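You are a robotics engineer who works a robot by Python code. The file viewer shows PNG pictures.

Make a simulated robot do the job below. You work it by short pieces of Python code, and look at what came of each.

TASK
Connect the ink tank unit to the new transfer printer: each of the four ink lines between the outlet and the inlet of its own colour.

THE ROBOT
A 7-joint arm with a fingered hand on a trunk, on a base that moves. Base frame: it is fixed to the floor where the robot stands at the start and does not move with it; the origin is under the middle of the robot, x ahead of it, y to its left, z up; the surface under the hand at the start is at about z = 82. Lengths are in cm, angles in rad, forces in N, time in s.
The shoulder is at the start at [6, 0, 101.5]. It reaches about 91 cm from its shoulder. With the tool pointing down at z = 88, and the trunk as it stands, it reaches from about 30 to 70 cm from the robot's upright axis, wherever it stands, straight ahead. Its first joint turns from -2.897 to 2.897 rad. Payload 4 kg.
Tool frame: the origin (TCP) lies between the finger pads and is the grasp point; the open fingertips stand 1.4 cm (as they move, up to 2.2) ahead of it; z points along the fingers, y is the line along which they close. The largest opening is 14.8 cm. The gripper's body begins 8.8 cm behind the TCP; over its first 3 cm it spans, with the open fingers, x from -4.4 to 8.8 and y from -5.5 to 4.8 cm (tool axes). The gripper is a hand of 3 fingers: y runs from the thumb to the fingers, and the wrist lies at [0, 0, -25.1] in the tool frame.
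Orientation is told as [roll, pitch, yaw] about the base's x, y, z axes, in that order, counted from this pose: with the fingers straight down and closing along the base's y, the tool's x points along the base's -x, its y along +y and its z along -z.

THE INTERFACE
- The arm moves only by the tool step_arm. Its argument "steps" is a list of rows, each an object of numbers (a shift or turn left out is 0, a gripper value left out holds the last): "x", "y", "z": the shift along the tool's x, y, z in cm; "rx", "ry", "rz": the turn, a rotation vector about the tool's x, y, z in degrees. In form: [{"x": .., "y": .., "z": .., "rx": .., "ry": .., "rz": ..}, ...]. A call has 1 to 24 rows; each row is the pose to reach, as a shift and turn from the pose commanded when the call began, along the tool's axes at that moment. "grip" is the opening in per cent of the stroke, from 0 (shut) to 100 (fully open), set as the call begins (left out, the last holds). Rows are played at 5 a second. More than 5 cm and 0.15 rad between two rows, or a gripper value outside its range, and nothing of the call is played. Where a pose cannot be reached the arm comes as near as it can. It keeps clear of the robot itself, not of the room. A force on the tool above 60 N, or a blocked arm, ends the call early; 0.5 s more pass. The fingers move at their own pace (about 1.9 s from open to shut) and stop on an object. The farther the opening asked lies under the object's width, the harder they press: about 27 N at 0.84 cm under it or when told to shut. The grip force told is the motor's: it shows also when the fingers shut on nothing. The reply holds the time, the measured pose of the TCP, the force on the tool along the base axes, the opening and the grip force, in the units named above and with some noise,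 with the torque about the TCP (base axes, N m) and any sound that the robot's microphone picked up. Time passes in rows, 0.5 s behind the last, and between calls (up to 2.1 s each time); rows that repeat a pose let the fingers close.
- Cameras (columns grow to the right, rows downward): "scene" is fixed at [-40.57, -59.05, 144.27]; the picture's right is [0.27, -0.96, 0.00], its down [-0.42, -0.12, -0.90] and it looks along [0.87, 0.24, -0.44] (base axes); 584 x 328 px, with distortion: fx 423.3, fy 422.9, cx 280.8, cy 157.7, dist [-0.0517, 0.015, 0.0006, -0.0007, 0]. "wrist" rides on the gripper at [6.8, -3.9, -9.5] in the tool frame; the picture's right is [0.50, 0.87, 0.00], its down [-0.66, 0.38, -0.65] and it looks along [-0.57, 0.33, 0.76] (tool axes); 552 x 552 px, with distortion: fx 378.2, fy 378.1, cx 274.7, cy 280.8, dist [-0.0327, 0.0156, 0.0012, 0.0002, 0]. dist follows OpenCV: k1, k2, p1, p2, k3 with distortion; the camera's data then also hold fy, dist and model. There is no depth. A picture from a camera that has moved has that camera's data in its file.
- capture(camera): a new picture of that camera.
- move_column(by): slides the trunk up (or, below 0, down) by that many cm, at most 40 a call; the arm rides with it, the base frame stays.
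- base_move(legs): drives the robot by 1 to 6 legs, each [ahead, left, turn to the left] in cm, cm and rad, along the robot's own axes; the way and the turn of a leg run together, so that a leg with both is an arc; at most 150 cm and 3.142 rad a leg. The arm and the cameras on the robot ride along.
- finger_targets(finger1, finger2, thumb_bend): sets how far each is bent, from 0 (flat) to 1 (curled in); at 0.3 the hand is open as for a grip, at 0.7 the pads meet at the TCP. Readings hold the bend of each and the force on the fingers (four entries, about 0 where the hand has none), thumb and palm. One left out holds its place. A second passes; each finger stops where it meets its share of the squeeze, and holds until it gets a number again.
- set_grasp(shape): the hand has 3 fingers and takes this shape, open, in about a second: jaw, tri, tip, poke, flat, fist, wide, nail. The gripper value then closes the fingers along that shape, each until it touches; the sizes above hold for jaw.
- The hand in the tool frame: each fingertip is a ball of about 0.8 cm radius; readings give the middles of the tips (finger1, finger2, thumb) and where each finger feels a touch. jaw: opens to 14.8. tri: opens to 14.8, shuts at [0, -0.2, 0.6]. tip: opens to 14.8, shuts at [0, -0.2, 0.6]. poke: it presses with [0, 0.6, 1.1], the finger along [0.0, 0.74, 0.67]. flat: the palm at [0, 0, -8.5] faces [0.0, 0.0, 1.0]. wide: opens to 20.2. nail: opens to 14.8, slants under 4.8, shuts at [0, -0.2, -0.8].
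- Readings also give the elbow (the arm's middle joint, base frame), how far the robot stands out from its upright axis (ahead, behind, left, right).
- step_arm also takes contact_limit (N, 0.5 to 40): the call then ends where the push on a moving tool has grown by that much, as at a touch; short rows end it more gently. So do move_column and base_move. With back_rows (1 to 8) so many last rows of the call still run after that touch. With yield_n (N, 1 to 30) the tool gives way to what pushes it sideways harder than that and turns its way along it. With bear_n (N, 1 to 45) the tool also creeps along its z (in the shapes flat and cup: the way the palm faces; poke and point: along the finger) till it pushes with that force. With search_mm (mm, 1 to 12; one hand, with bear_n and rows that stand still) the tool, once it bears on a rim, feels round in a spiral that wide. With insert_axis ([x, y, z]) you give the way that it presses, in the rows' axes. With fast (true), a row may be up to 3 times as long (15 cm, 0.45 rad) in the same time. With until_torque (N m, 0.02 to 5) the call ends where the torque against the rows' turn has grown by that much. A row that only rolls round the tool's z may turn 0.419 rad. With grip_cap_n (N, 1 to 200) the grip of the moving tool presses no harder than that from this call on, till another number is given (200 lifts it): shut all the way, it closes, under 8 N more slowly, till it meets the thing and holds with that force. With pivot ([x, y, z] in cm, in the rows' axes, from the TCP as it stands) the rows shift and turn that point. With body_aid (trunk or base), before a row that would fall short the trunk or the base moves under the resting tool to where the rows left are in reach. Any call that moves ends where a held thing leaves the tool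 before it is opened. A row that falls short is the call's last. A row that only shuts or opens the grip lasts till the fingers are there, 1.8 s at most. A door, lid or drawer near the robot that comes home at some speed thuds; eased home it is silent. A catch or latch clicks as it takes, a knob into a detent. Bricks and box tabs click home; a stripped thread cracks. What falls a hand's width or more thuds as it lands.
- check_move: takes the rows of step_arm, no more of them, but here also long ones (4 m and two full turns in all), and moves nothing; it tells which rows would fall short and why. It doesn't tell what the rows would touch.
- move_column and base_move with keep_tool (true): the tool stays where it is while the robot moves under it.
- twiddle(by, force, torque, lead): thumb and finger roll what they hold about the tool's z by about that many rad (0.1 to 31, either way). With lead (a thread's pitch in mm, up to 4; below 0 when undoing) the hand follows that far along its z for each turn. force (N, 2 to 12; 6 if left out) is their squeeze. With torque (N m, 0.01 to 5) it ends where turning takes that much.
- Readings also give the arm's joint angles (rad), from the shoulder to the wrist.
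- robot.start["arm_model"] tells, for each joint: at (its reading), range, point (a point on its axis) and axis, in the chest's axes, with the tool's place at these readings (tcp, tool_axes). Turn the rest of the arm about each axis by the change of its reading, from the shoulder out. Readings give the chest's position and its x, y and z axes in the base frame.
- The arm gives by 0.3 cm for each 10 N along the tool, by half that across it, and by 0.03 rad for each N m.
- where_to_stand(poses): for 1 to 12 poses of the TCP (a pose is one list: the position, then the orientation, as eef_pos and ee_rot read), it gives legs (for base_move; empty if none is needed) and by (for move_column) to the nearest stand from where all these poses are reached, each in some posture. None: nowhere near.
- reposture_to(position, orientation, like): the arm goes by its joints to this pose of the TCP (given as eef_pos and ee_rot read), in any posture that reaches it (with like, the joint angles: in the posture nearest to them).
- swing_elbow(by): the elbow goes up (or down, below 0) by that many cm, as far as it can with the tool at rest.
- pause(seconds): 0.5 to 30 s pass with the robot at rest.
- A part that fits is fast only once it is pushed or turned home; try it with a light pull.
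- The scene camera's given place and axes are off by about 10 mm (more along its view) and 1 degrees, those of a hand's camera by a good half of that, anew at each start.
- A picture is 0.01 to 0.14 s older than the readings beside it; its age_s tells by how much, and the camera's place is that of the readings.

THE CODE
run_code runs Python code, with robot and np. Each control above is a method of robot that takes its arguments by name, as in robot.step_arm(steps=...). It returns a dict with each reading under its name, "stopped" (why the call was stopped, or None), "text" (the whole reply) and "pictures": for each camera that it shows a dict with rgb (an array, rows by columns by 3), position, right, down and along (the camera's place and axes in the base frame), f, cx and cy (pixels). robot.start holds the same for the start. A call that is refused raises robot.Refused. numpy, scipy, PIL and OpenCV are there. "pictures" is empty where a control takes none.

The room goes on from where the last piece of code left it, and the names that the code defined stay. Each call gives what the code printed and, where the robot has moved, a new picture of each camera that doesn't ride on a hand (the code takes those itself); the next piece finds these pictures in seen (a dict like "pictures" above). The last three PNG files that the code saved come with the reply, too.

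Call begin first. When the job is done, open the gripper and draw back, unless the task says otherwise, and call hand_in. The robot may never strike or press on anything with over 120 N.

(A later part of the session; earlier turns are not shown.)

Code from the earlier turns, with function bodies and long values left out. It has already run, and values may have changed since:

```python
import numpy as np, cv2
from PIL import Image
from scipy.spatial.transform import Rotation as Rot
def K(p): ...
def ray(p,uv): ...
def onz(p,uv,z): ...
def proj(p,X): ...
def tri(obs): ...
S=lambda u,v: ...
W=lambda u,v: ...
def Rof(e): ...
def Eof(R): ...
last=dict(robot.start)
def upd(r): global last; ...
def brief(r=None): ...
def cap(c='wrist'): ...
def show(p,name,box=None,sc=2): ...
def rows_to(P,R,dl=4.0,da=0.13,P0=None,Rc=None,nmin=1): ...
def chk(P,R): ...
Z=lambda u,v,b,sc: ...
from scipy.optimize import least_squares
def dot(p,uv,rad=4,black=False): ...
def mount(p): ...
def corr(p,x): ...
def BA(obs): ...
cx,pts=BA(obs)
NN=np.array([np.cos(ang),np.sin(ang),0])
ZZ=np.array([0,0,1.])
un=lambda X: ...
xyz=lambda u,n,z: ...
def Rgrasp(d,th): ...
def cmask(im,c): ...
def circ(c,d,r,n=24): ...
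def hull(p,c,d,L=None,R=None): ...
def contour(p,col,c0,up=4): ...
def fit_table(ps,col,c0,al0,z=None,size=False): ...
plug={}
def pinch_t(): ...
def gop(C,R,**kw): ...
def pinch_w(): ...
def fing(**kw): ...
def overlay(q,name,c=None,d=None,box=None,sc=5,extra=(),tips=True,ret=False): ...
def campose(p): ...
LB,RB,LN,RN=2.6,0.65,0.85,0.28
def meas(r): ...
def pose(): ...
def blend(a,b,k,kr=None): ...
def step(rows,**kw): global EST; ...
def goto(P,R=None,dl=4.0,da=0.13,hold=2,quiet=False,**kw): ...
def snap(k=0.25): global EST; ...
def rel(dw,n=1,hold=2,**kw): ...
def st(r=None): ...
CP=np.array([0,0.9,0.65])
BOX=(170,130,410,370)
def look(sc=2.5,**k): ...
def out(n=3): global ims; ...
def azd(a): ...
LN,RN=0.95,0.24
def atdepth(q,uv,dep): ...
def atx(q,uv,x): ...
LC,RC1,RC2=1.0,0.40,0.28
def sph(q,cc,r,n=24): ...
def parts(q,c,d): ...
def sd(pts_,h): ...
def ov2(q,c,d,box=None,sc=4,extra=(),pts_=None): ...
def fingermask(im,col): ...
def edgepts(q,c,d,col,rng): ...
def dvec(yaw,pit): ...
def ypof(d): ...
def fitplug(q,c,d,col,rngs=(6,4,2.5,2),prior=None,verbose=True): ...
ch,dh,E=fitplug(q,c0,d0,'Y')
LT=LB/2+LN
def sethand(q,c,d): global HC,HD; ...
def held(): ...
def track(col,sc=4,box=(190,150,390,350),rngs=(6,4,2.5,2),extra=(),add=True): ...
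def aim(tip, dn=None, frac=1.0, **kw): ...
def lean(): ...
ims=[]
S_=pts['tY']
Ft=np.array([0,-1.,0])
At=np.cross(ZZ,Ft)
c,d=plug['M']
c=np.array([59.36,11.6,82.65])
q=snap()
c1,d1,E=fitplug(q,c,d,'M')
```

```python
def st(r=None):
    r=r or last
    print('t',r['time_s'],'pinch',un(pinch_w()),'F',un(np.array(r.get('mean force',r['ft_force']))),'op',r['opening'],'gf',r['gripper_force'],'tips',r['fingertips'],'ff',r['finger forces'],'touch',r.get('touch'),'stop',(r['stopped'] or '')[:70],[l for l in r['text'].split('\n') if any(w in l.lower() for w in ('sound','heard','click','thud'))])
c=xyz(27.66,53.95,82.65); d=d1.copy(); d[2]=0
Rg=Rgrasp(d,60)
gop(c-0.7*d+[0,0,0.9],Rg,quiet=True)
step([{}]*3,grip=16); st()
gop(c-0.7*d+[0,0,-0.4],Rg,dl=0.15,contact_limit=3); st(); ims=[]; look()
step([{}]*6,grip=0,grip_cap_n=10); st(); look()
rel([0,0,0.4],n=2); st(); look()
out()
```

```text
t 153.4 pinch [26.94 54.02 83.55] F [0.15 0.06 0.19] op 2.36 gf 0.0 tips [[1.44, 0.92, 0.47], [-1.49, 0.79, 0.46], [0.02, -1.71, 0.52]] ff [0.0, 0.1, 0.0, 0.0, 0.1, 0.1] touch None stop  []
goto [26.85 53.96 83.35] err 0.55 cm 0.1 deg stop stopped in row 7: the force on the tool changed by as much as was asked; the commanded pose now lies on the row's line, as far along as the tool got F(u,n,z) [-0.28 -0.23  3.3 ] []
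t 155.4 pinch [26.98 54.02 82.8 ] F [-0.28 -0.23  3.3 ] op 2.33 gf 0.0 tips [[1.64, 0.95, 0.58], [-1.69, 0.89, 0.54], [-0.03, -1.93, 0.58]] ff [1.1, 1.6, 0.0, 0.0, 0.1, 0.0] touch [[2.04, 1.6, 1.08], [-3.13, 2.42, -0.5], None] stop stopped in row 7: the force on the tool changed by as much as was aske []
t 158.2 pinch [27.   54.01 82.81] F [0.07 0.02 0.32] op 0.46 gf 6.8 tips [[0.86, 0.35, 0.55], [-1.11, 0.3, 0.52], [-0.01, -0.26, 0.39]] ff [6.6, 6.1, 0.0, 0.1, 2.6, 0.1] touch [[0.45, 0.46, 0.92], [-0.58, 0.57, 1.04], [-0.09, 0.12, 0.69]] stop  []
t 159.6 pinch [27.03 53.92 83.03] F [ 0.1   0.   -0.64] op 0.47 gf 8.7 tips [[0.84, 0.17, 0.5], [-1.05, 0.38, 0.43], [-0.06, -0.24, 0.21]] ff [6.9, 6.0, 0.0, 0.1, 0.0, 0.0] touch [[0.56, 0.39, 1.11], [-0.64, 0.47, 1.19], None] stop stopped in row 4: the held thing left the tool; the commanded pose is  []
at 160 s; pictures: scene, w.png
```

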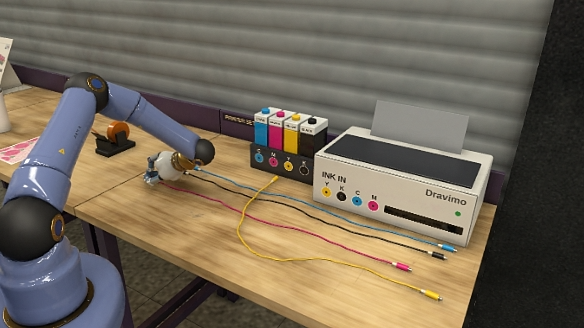

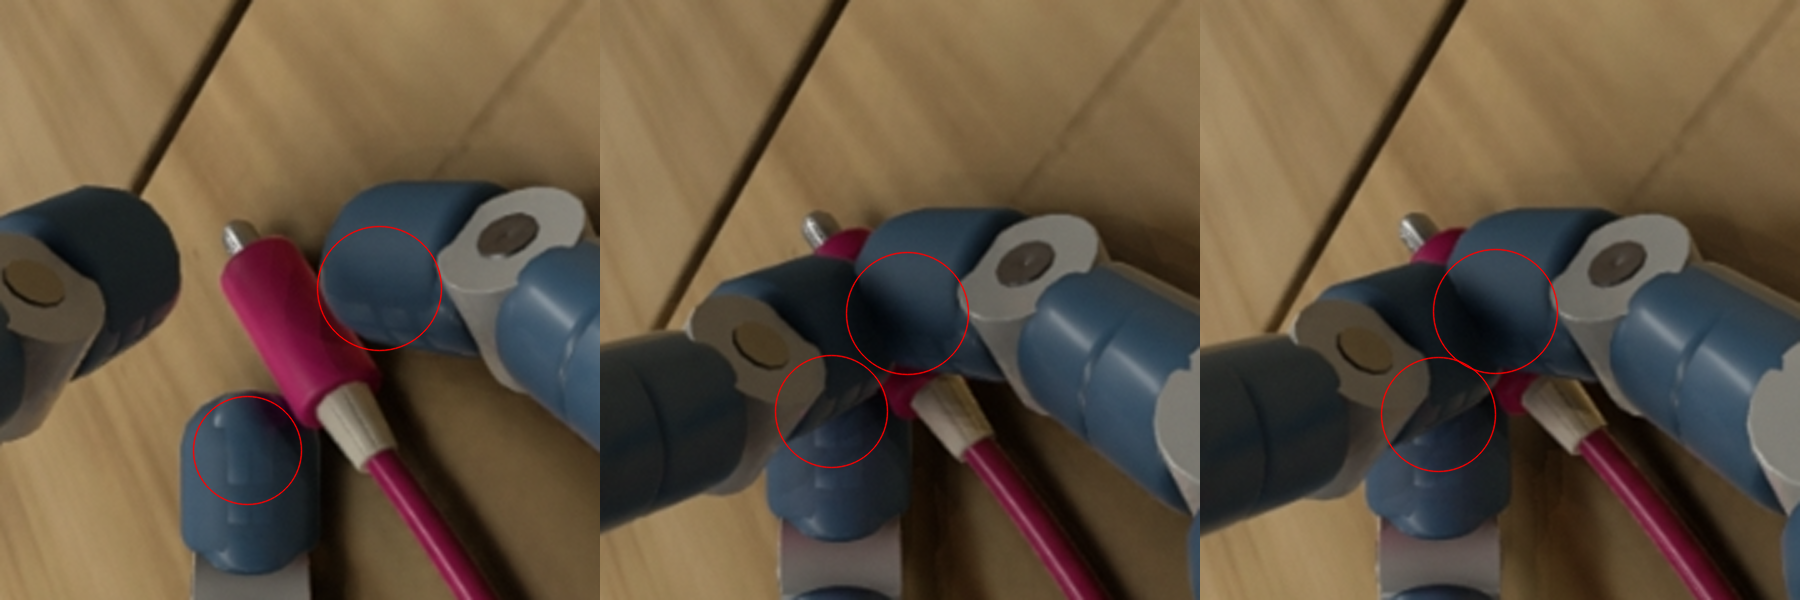

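```python
rel([0,0,1.0],n=3); st(); look()
rel([0,0,3.0],n=4); st(); look()
upd(robot.pause(seconds=4)); st(); look()
out()
```

```text
t 160.6 pinch [27.01 53.95 84.09] F [ 0.23 -0.48 -0.32] op 0.47 gf 9.2 tips [[0.84, 0.17, 0.5], [-1.05, 0.38, 0.43], [-0.06, -0.24, 0.21]] ff [6.9, 6.0, 0.0, 0.0, 0.0, 0.1] touch [[0.56, 0.38, 1.12], [-0.67, 0.53, 1.19], None] stop  []
t 161.9 pinch [27.02 53.95 87.13] F [-0.1  -0.09 -0.26] op 0.47 gf 9.2 tips [[0.84, 0.17, 0.5], [-1.05, 0.38, 0.43], [-0.06, -0.24, 0.21]] ff [6.9, 5.9, 0.0, 0.0, 0.0, 0.0] touch [[0.55, 0.46, 1.1], [-0.6, 0.53, 1.13], None] stop  []
t 165.9 pinch [27.   53.95 87.18] F [-0.12 -0.02  0.  ] op 0.47 gf 9.4 tips [[0.84, 0.17, 0.5], [-1.05, 0.38, 0.43], [-0.06, -0.24, 0.21]] ff [6.9, 6.0, 0.0, 0.0, 0.1, 0.0] touch [[0.48, 0.4, 1.12], [-0.62, 0.5, 1.19], None] stop  []
at 166 s; pictures: scene, w.png
```

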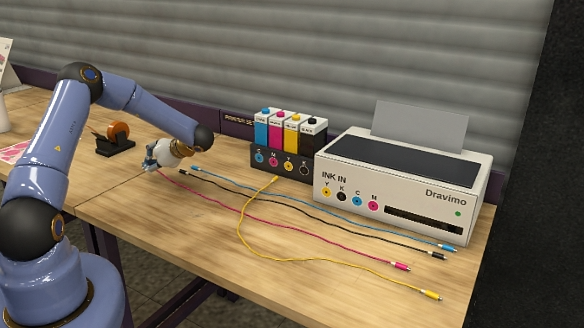

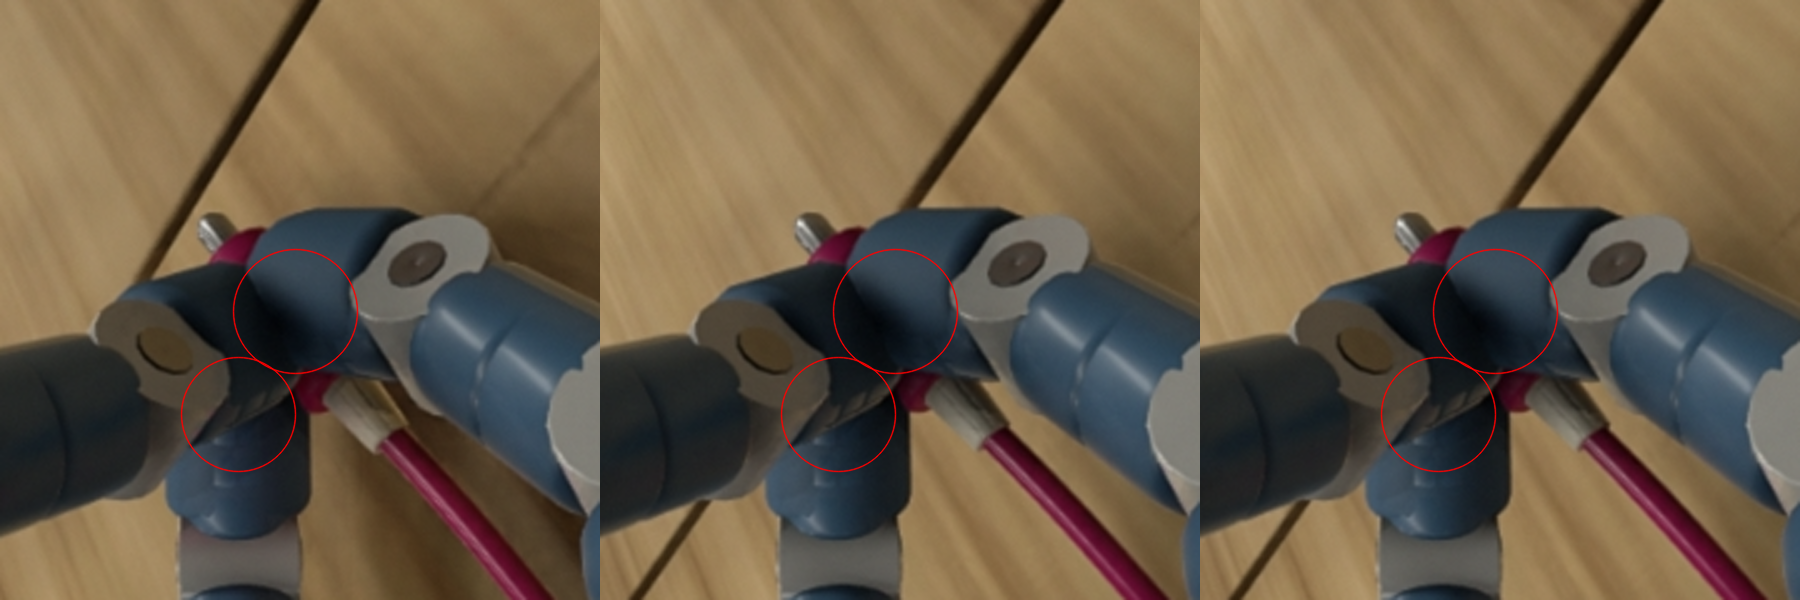

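```python
P,R=pose(); HC=np.array([0,0.45,1.45]); HD=R.T@d
def fingermask(im,col):
    h=cv2.cvtColor(im,cv2.COLOR_RGB2HSV).astype(int); H,Sa,V=h[...,0],h[...,1],h[...,2]
    m=(H>=80)&(H<=118)&(Sa>35)&(V>14)
    if col=='C': m&=Sa<165
    m=cv2.morphologyEx(m.astype(np.uint8),cv2.MORPH_OPEN,np.ones((5,5),np.uint8))
    return cv2.dilate(m,np.ones((5,5),np.uint8))>0
track('M',rngs=(8,6,4,2.5,2))
gop(xyz(16,60,88),Rgrasp(azd(45),60),dl=2,da=0.08); track('M')
gop(xyz(2,66,88),Rgrasp(azd(5),60),dl=2,da=0.08); st()
gop(xyz(-2.6,71.5,87),Rgrasp(NN,60),dl=2,da=0.08); st(); track('M'); print(last['joint angles'],last['elbow'])
out()
```

```text
fit M centre [26.84 54.91 88.45] tool [ 0.95 -0.08 -0.1 ] yaw 100.9 pitch -15.0 tip [28.97 54.5  87.87] med 0.29 [29, 2, 31]
goto [15.9  59.95 89.1 ] err 10.10 cm 23.6 deg stop stopped in row 3: the held thing left the tool; the commanded pose is now the measured one F(u,n,z) [-0.39 -0.62  0.3 ] []
fit M centre [23.85 56.81 89.45] tool [ 1.66 -0.51 -1.26] yaw 98.1 pitch -17.3 tip [25.98 56.5  88.78] med 0.39 [35, 0, 35]
goto [ 1.96 65.89 89.1 ] err 0.20 cm 0.5 deg stop None F(u,n,z) [-0.33  0.09 -0.16] []
t 170.2 pinch [ 2.05 66.   88.08] F [-0.33  0.09 -0.16] op 0.38 gf 10.1 tips [[0.72, 0.31, 0.51], [-0.97, -0.02, 0.38], [-0.01, -0.07, 0.15]] ff [7.5, 7.8, 0.0, 0.0, 0.0, 0.0] touch [[0.42, 0.53, 1.08], [-0.58, 0.16, 1.04], None] stop  []
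goto [-2.6  71.39 88.1 ] err 0.19 cm 0.3 deg stop stopped in row 7: the held thing left the tool; the commanded pose is now the measured one F(u,n,z) [-0.83  1.   -0.21] []
t 172.0 pinch [-2.69 71.56 86.85] F [-0.83  1.   -0.21] op 0.38 gf 10.4 tips [[0.72, 0.31, 0.51], [-0.97, -0.02, 0.38], [-0.01, -0.07, 0.15]] ff [7.3, 7.6, 0.0, 0.1, 0.1, 0.0] touch [[0.39, 0.61, 1.12], [-0.64, 0.09, 1.08], None] stop stopped in row 7: the held thing left the tool; the commanded pose is  []
fit M centre [-4.84 70.01 89.8 ] tool [ 2.17 -0.85 -2.16] yaw 23.5 pitch -18.9 tip [-4.   71.96 89.07] med 0.47 [29, 0, 25]
[-0.314, 0.923, -0.932, 1.902, 2.527, 0.724, 1.084] [33.8, 5.84, 120.06]
at 172 s; pictures: scene, w.png
```

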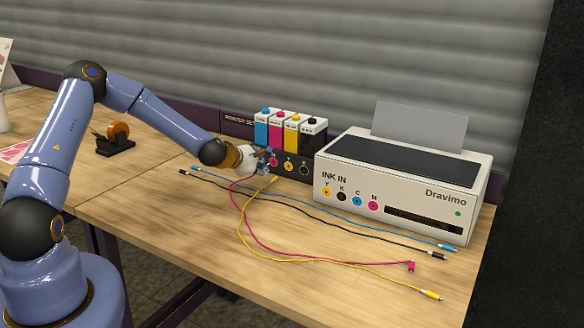

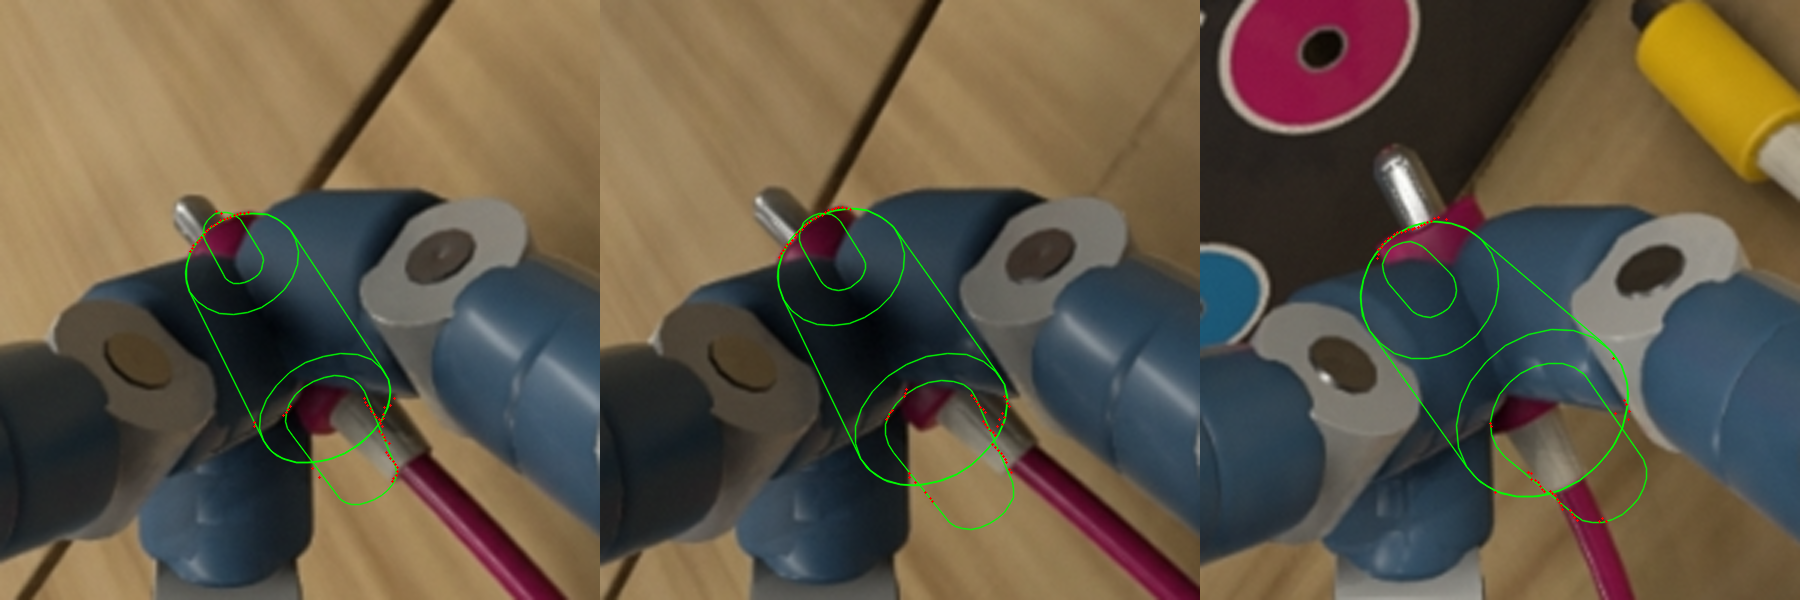

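```python
def goto(P,R=None,dl=4.0,da=0.13,hold=2,quiet=False,**kw):
    if R is None: R=pose()[1]
    for it in range(12):
        rows=rows_to(P,R,dl,da)
        done=len(rows)+hold<=24
        rows=rows+[rows[-1]]*hold if done else rows[:20]
        r=step(rows,**kw)
        if r['stopped'] and 'held thing left' in r['stopped'] and min(r['finger forces'][:2])>2.5 and 'contact_limit' not in kw:
            print('  (false drop alarm)'); continue
        if r['stopped'] or done: break
    P1,R1=meas(r)
    e=np.linalg.norm(P1-P); a=np.degrees(np.linalg.norm(Rot.from_matrix(R1.T@R).as_rotvec()))
    if not quiet or r['stopped'] or e>0.4: print('goto',un(np.array(P)),'err %.2f cm %.1f deg'%(e,a),'stop',(r['stopped'] or '')[:60],'F(u,n,z)',un(np.array(r.get('mean force',r['ft_force']))),[l for l in r['text'].split('\n') if any(w in l.lower() for w in ('sound','heard','click','thud'))])
    return r
def keyinit(q,kp,ct=(0,0.5,1.45)):
    # kp: {s along the axis: (u,v)}
    c0=q['P']+q['R']@np.array(ct)
    def res(x):
        c,d=x[:3],dvec(*x[3:]); e=c-c0; e=e-d*(e@d)
        return np.concatenate([proj(q,c+d*s_)[0]-uv for s_,uv in kp.items()]+[e/0.1])
    z=q['R'][:,2]
    s=least_squares(res,np.r_[c0,ypof(z)[0],0.1]); print('init res',s.fun)
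    return s.x[:3],dvec(*s.x[3:])
q=snap(); b=(190,150)
c0,d0=keyinit(q,{LT:Z(1387-1200,146,b,3),LB/2:Z(1430-1200,228,b,3),-LB/2-LC:Z(1567-1200,486,b,3)})
print(un(c0),np.degrees(ypof(d0)))
c1,d1,E=fitplug(q,c0,d0,'M',rngs=(3,2.5,2)); sethand(q,c1,d1)
Image.fromarray(ov2(q,c1,d1,(190,140,390,340),6,pts_=E,extra=[pts['tM']])).save('w.png')
```

```text
init res [ 0.65  1.42 -0.63 -1.29 -0.16 -0.14 -0.46 -0.38  0.05]
[-2.7  72.44 86.87] [-31.1   29.16]
fit M centre [-2.49 72.77 86.56] tool [-0.15  0.58  1.87] yaw -35.9 pitch 31.9 tip [-3.61 74.32 87.75] med 0.18 [45, 26, 20]
at 172 s; pictures: w.png
```

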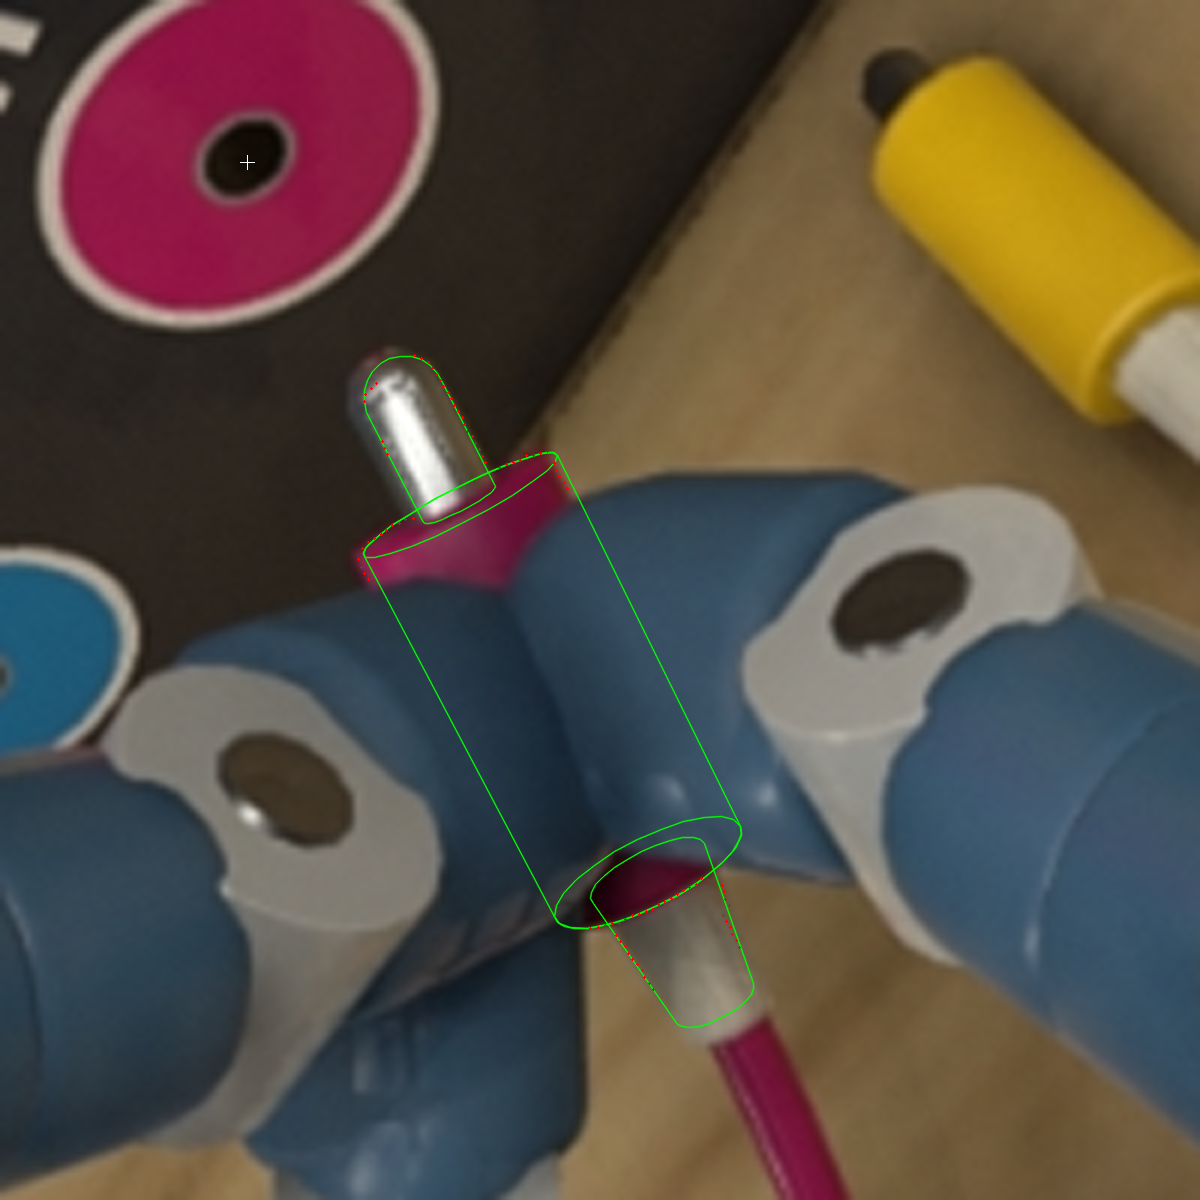

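```python
ims=[]
gop(xyz(-7,66,86),Rgrasp(azd(-10),60),dl=1.5); look()
s=cap('scene'); show(s,'s0.png',(170,130,450,310),4)
gop(xyz(-2.6,71.5,84.5),Rgrasp(azd(-10),60),dl=1.5); st(); look()
gop(xyz(-2.6,71.8,82.4),Rgrasp(azd(-10),60),dl=0.25,contact_limit=3); st(); look()
out()
```

```text
goto [-7.01 65.89 87.1 ] err 0.12 cm 0.2 deg stop  F(u,n,z) [-0.05 -0.11  0.23] []
goto [-2.61 71.39 85.6 ] err 0.20 cm 0.2 deg stop  F(u,n,z) [ 0.06  0.27 -0.14] []
t 175.5 pinch [-2.6  71.45 84.58] F [ 0.06  0.27 -0.14] op 0.0 gf 10.1 tips [[0.62, 0.32, 0.63], [-0.73, 0.31, 0.61], [-0.01, -0.17, 0.53]] ff [0.1, 0.0, 0.0, 0.0, 0.0, 0.1] touch None stop  []
goto [-2.61 71.69 83.5 ] err 1.26 cm 0.2 deg stop stopped in row 5: the force on the tool changed by as much a F(u,n,z) [-0.3  -0.33  1.9 ] []
t 177.1 pinch [-2.72 71.76 83.66] F [-0.3  -0.33  1.9 ] op 0.0 gf 10.0 tips [[0.62, 0.32, 0.63], [-0.73, 0.31, 0.61], [0.03, -0.28, 0.48]] ff [2.4, 0.0, 0.0, 0.0, 0.0, 0.0] touch [[2.41, 2.07, -1.19], None, None] stop stopped in row 5: the force on the tool changed by as much as was aske []
at 177 s; pictures: scene, s0.png, w.png
```

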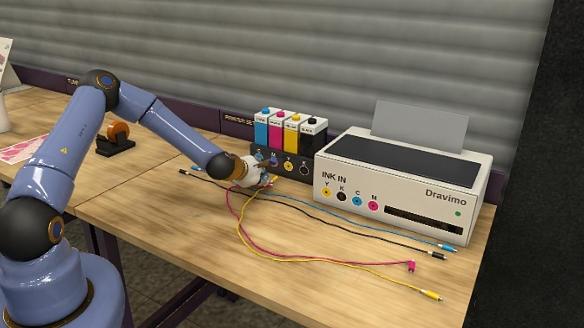

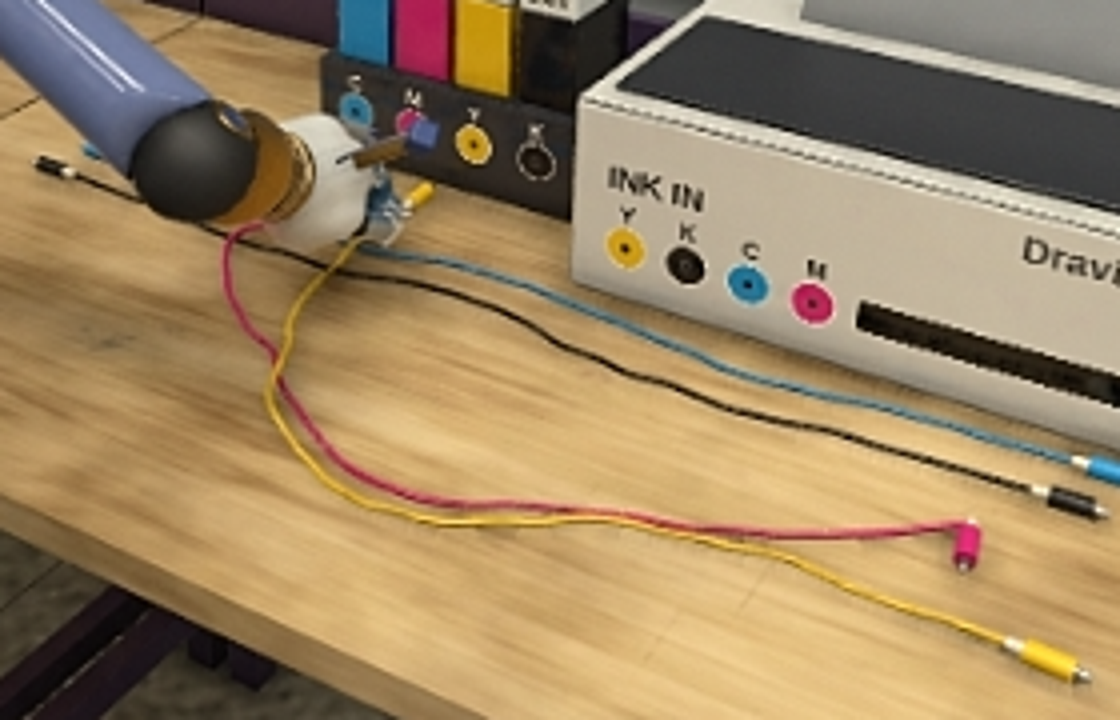

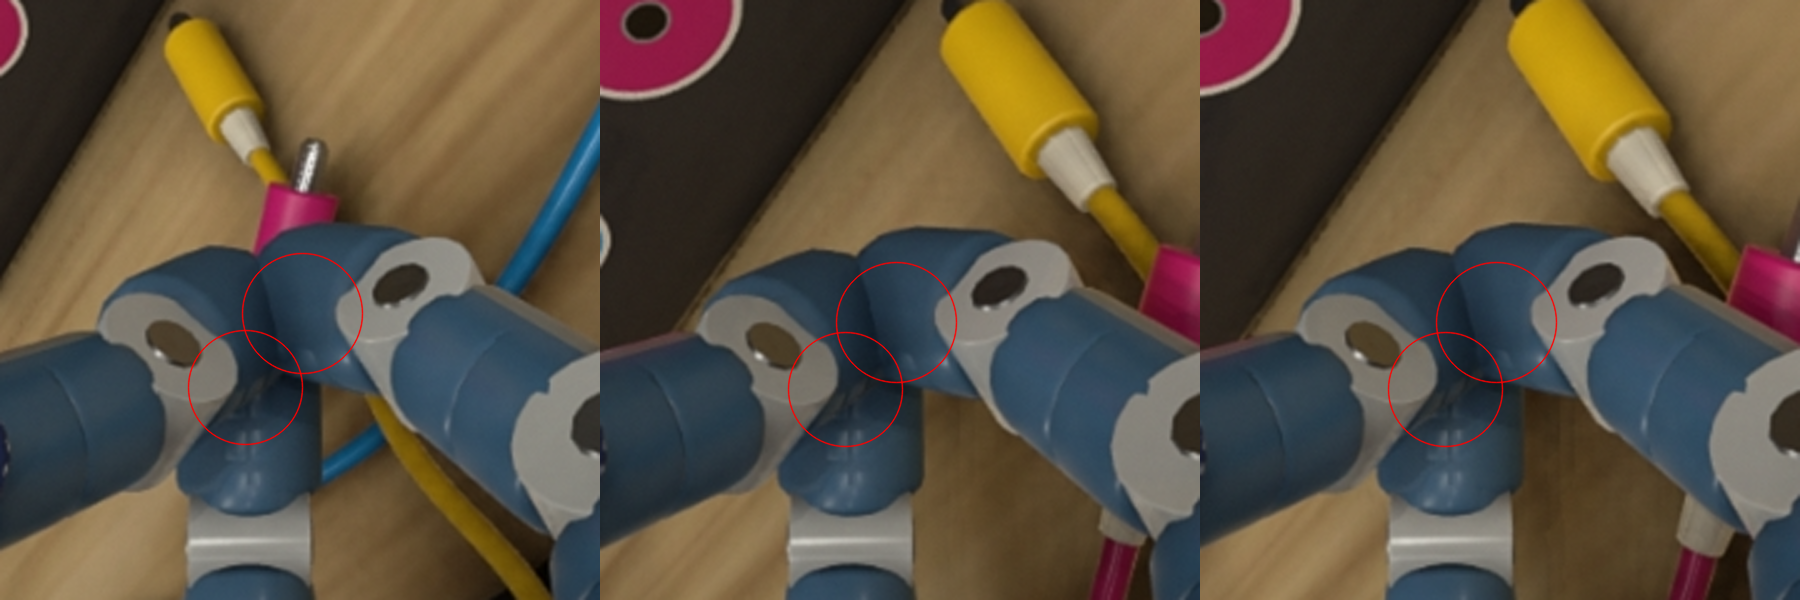

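```python
rel([0,0,5],n=3); step([{}]*3,grip=70)
gop(xyz(-4,64,96),Rgrasp(NN,35))
q=snap(); overlay(q,'w.png',None,None,None,2,extra=[pts['tY'],pts['tK'],pts['tM'],pts['tC']],tips=False)
s=cap('scene'); show(s,'s0.png',(150,130,470,320),4)
```

```text
goto [-4.   64.36 97.05] err 0.31 cm 0.4 deg stop  F(u,n,z) [-0.01 -1.32  0.37] []
at 181 s; pictures: scene, w.png, s0.png
```

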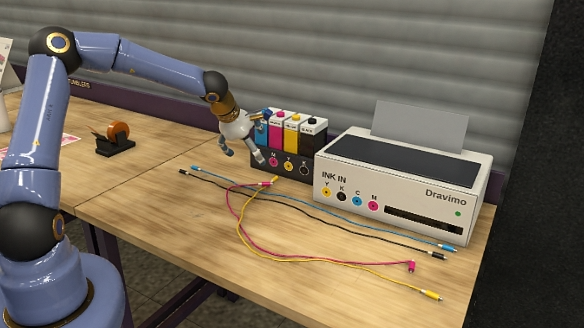

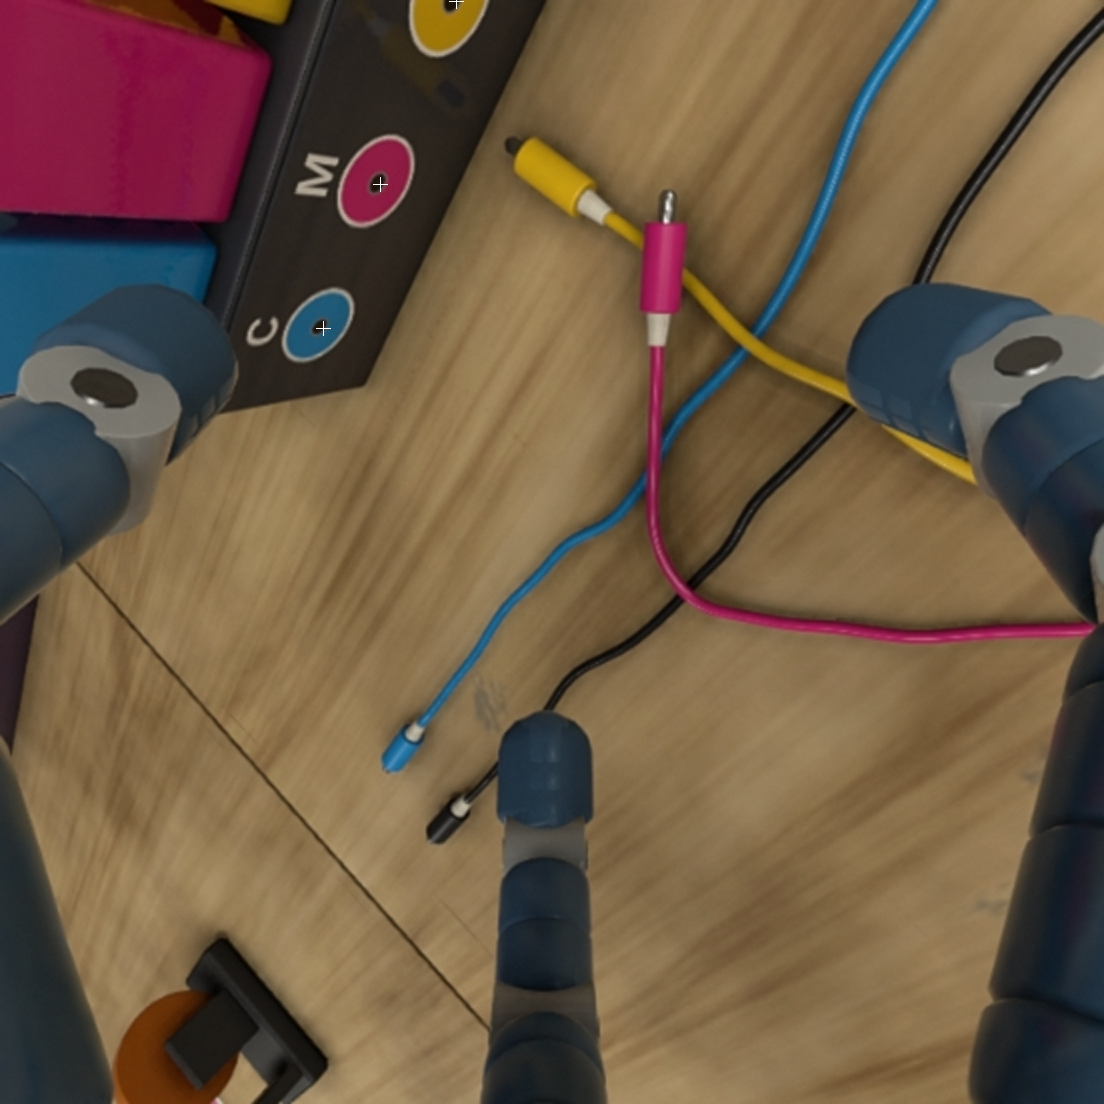

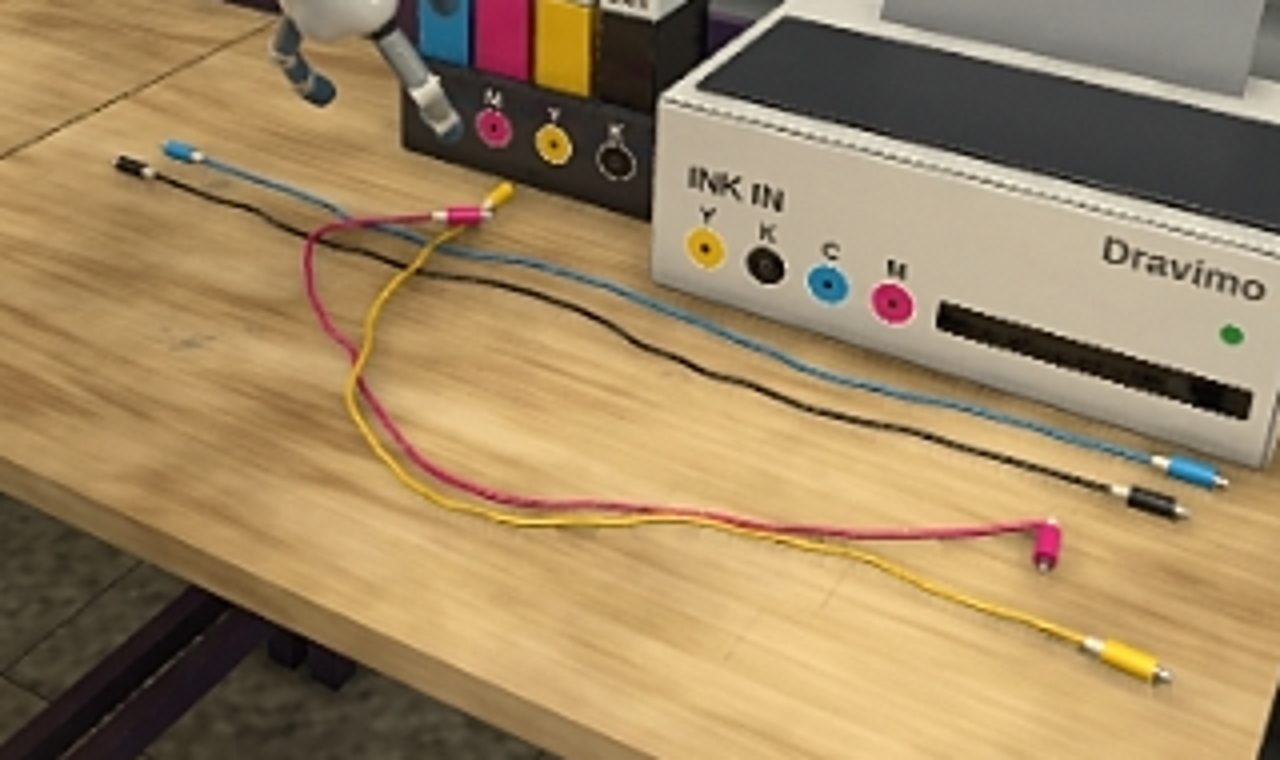

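```python
def tableinit(q,uv_front,uv_rear,z=82.65):
    a=onz(q,uv_front,z); b_=onz(q,uv_rear,z); d=(a-b_)/np.linalg.norm(a-b_); return (a+b_)/2,d
cM,dM,E=fitplug(q,*tableinit(q,W(665,224),W(660,313),83.0),'M',rngs=(3,2.5,2))
a=ov2(q,cM,dM,(230,50,400,200),5,pts_=E)
cY,dY,E=fitplug(q,*tableinit(q,W(526,156),W(585,197)),'Y',rngs=(3,2.5,2))
b_=ov2(q,cY,dY,(230,50,400,200),5,pts_=E)
Image.fromarray(np.hstack([a,b_])).save('w.png')
for uv in [(610,218),(640,240),(690,285),(755,347),(840,390)]: print('ycable',un(onz(q,W(*uv),82.25)))
for uv in [(657,350),(654,450),(657,540),(695,603),(900,635),(1090,630)]: print('mcable',un(onz(q,W(*uv),82.6)))
for uv in [(930,5),(815,240),(755,340),(640,490),(565,545),(420,727)]: print('ccable',un(onz(q,W(*uv),82.25)))
```

```text
fit M centre [-5.33 69.85 82.99] tool [ 1.43  3.45 14.7 ] yaw -55.7 pitch -0.6 tip [-7.18 71.12 82.96] med 0.17 [89, 25, 11]
fit Y centre [-5.09 75.17 81.94] tool [ 1.23 -0.29 18.62] yaw 1.4 pitch 4.2 tip [-5.04 77.42 82.11] med 0.18 [88, 18, 24]
ycable [-5.3  72.54 82.25]
ycable [-5.38 71.25 82.25]
ycable [-5.31 68.99 82.25]
ycable [-5.14 66.08 82.25]
ycable [-5.8  63.2  82.25]
mcable [-3.12 68.52 82.6 ]
mcable [-0.42 66.51 82.6 ]
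mcable [ 2.08 64.39 82.6 ]
mcable [ 2.9  61.85 82.6 ]
mcable [-1.41 56.53 82.6 ]
mcable [-5.33 53.4  82.6 ]
ccable [-14.32  68.1   82.25]
ccable [-8.55 66.68 82.25]
ccable [-5.31 66.22 82.25]
ccable [ 1.25 66.07 82.25]
ccable [ 5.22 67.03 82.25]
ccable [19.03 67.22 82.25]
at 181 s; pictures: w.png
```

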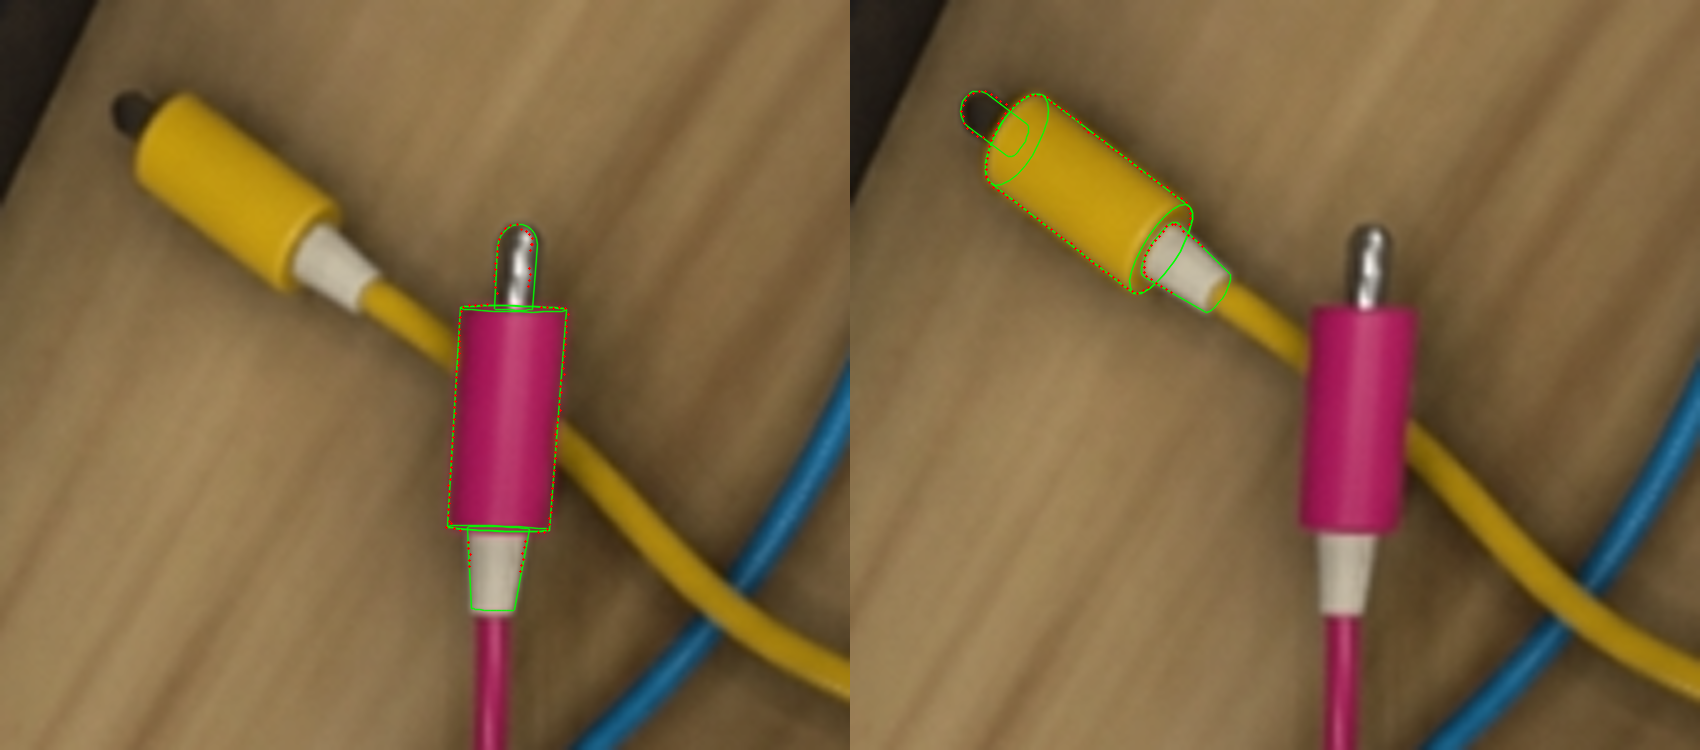

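```python
c=cM.copy(); d=dM.copy(); d[2]=0; Rg=Rgrasp(d,55)
print(chk(c-Rg@CP+[0,0,0.3],Rg))
step([{}]*3,grip=24)
gop(c-1.5*d+[0,0,7],Rg); print(last['joint angles'],last['elbow'])
gop(c-0.6*d+[0,0,2.0],Rg)
q=snap(); c1,d1,E=fitplug(q,c,d,'M'); Image.fromarray(ov2(q,c1,d1,BOX,4,pts_=E)).save('w.png')
```

```text
would fall short: row 1 (row 1: joint 7 at its end (1 is at the shoulder); short by 4.2 cm and 0.314 rad; another posture of the arm reaches the last pose; with body_aid the robot looks for a place from which the rows are in reach)
fingertips at the last pose, as now bent (base frame): [[60.4, -25.1, 81.6], [70.2, -21.9, 81.6], [66.9, -28.4, 89.0]]
goto [-4.07 69.   91.1 ] err 2.34 cm 18.4 deg stop  F(u,n,z) [-0.68  0.51  0.3 ] []
[-0.698, 1.518, -1.737, 1.731, 1.557, 0.873, 3.011] [34.35, 18.72, 104.33]
goto [-4.82 69.51 86.1 ] err 7.16 cm 18.6 deg stop  F(u,n,z) [-0.05  0.54  0.5 ] []
fit M centre [-6.86 70.29 81.84] tool [ 0.14  5.82 10.23] yaw 3.2 pitch 20.6 tip [-6.74 72.39 82.64] med 0.08 [12, 0, 1]
at 185 s; pictures: scene, w.png
```

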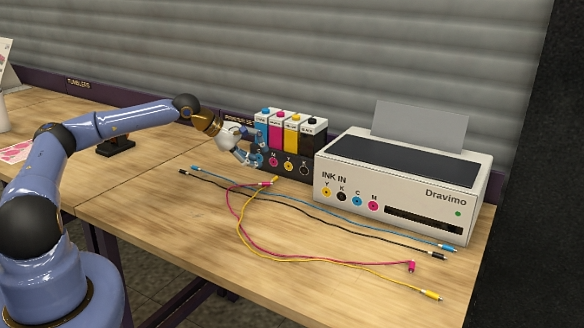

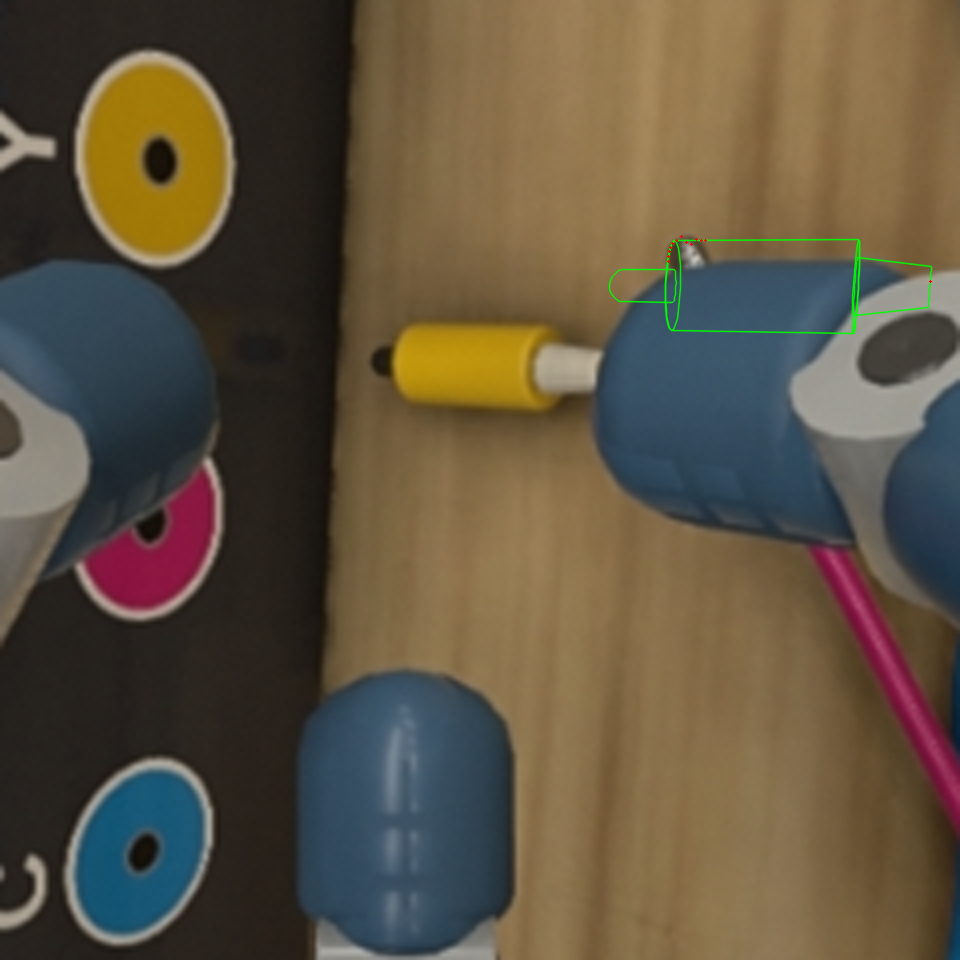

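```python
def goto(P,R=None,dl=4.0,da=0.13,hold=2,quiet=False,check=True,**kw):
    if R is None: R=pose()[1]
    if check and (np.linalg.norm(P-pose()[0])>1.5 or np.linalg.norm(Rot.from_matrix(pose()[1].T@R).as_rotvec())>0.06):
        t=chk(P,R)
        if not t.startswith('every row'): raise RuntimeError(t)
    for it in range(12):
        rows=rows_to(P,R,dl,da)
        done=len(rows)+hold<=24
        rows=rows+[rows[-1]]*hold if done else rows[:20]
        r=step(rows,**kw)
        if r['stopped'] and 'held thing left' in r['stopped'] and sorted(np.array(r['finger forces'])[[0,1,4]])[1]>2.5 and 'contact_limit' not in kw:
            print('  (false drop alarm)'); continue
        if r['stopped'] or done: break
    P1,R1=meas(r)
    e=np.linalg.norm(P1-P); a=np.degrees(np.linalg.norm(Rot.from_matrix(R1.T@R).as_rotvec()))
    if not quiet or r['stopped'] or e>0.4: print('goto',un(np.array(P)),'err %.2f cm %.1f deg'%(e,a),'stop',(r['stopped'] or '')[:60],'F(u,n,z)',un(np.array(r.get('mean force',r['ft_force']))),[l for l in r['text'].split('\n') if any(w in l.lower() for w in ('sound','heard','click','thud'))])
    if 'contact_limit' not in kw and (r['stopped'] or e>1.0): raise RuntimeError('move did not finish: %s'%r['stopped'])
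    return r
def top(which):
    global Ft,At,CP,PAIR
    Ft={'thumb':np.array([0,-1.,0]),'f1':np.array([np.cos(np.pi/6),0.5,0])}[which]; At=np.cross(ZZ,Ft); CP=-0.9*Ft+np.array([0,0,0.65])
    PAIR=[0,1] if which=='thumb' else [1,2]
P,R=pose(); print(un(P))
R1=R@Rot.from_rotvec([0,0,-0.3]).as_matrix()
goto(P-NN*6+[0,0,6],R1); print(last['joint angles'])
top('f1'); Rg=Rgrasp(d,55)
gop(c-1.5*d-NN*3+[0,0,12],Rg); print(last['joint angles'],last['elbow'])
gop(c-1.5*d+[0,0,6],Rg)
gop(c-0.6*d+[0,0,2.0],Rg); print(last['joint angles'],last['elbow'])
q=snap(); c1,d1,E=fitplug(q,c,d,'M'); Image.fromarray(ov2(q,c1,d1,BOX,4,pts_=E)).save('w.png')
```

```text
[-4.05 67.54 92.94]
goto [-4.05 61.54 98.94] err 0.09 cm 0.1 deg stop  F(u,n,z) [ 0.25 -0.53  0.4 ] []
[-0.817, 1.422, -1.862, 1.915, 1.485, 0.948, 2.594]
goto [-4.07 66.   96.1 ] err 0.17 cm 0.2 deg stop  F(u,n,z) [ 0.31 -0.23  0.12] []
[-0.728, 1.51, -1.773, 1.614, 1.121, 0.878, 1.508] [33.49, 19.57, 103.98]
goto [-4.07 69.   90.1 ] err 0.10 cm 0.3 deg stop  F(u,n,z) [ 0.19  0.36 -0.27] []
goto [-4.82 69.51 86.1 ] err 0.11 cm 0.3 deg stop  F(u,n,z) [ 0.16  0.21 -0.33] []
[-0.641, 1.674, -1.655, 1.492, 1.194, 0.792, 1.646] [35.18, 16.93, 98.64]
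fit M centre [-5.23 69.99 83.18] tool [-1.68 -1.16  2.15] yaw -50.7 pitch 7.4 tip [-6.96 71.4  83.47] med 0.43 [67, 3, 38]
at 192 s; pictures: scene, w.png
```

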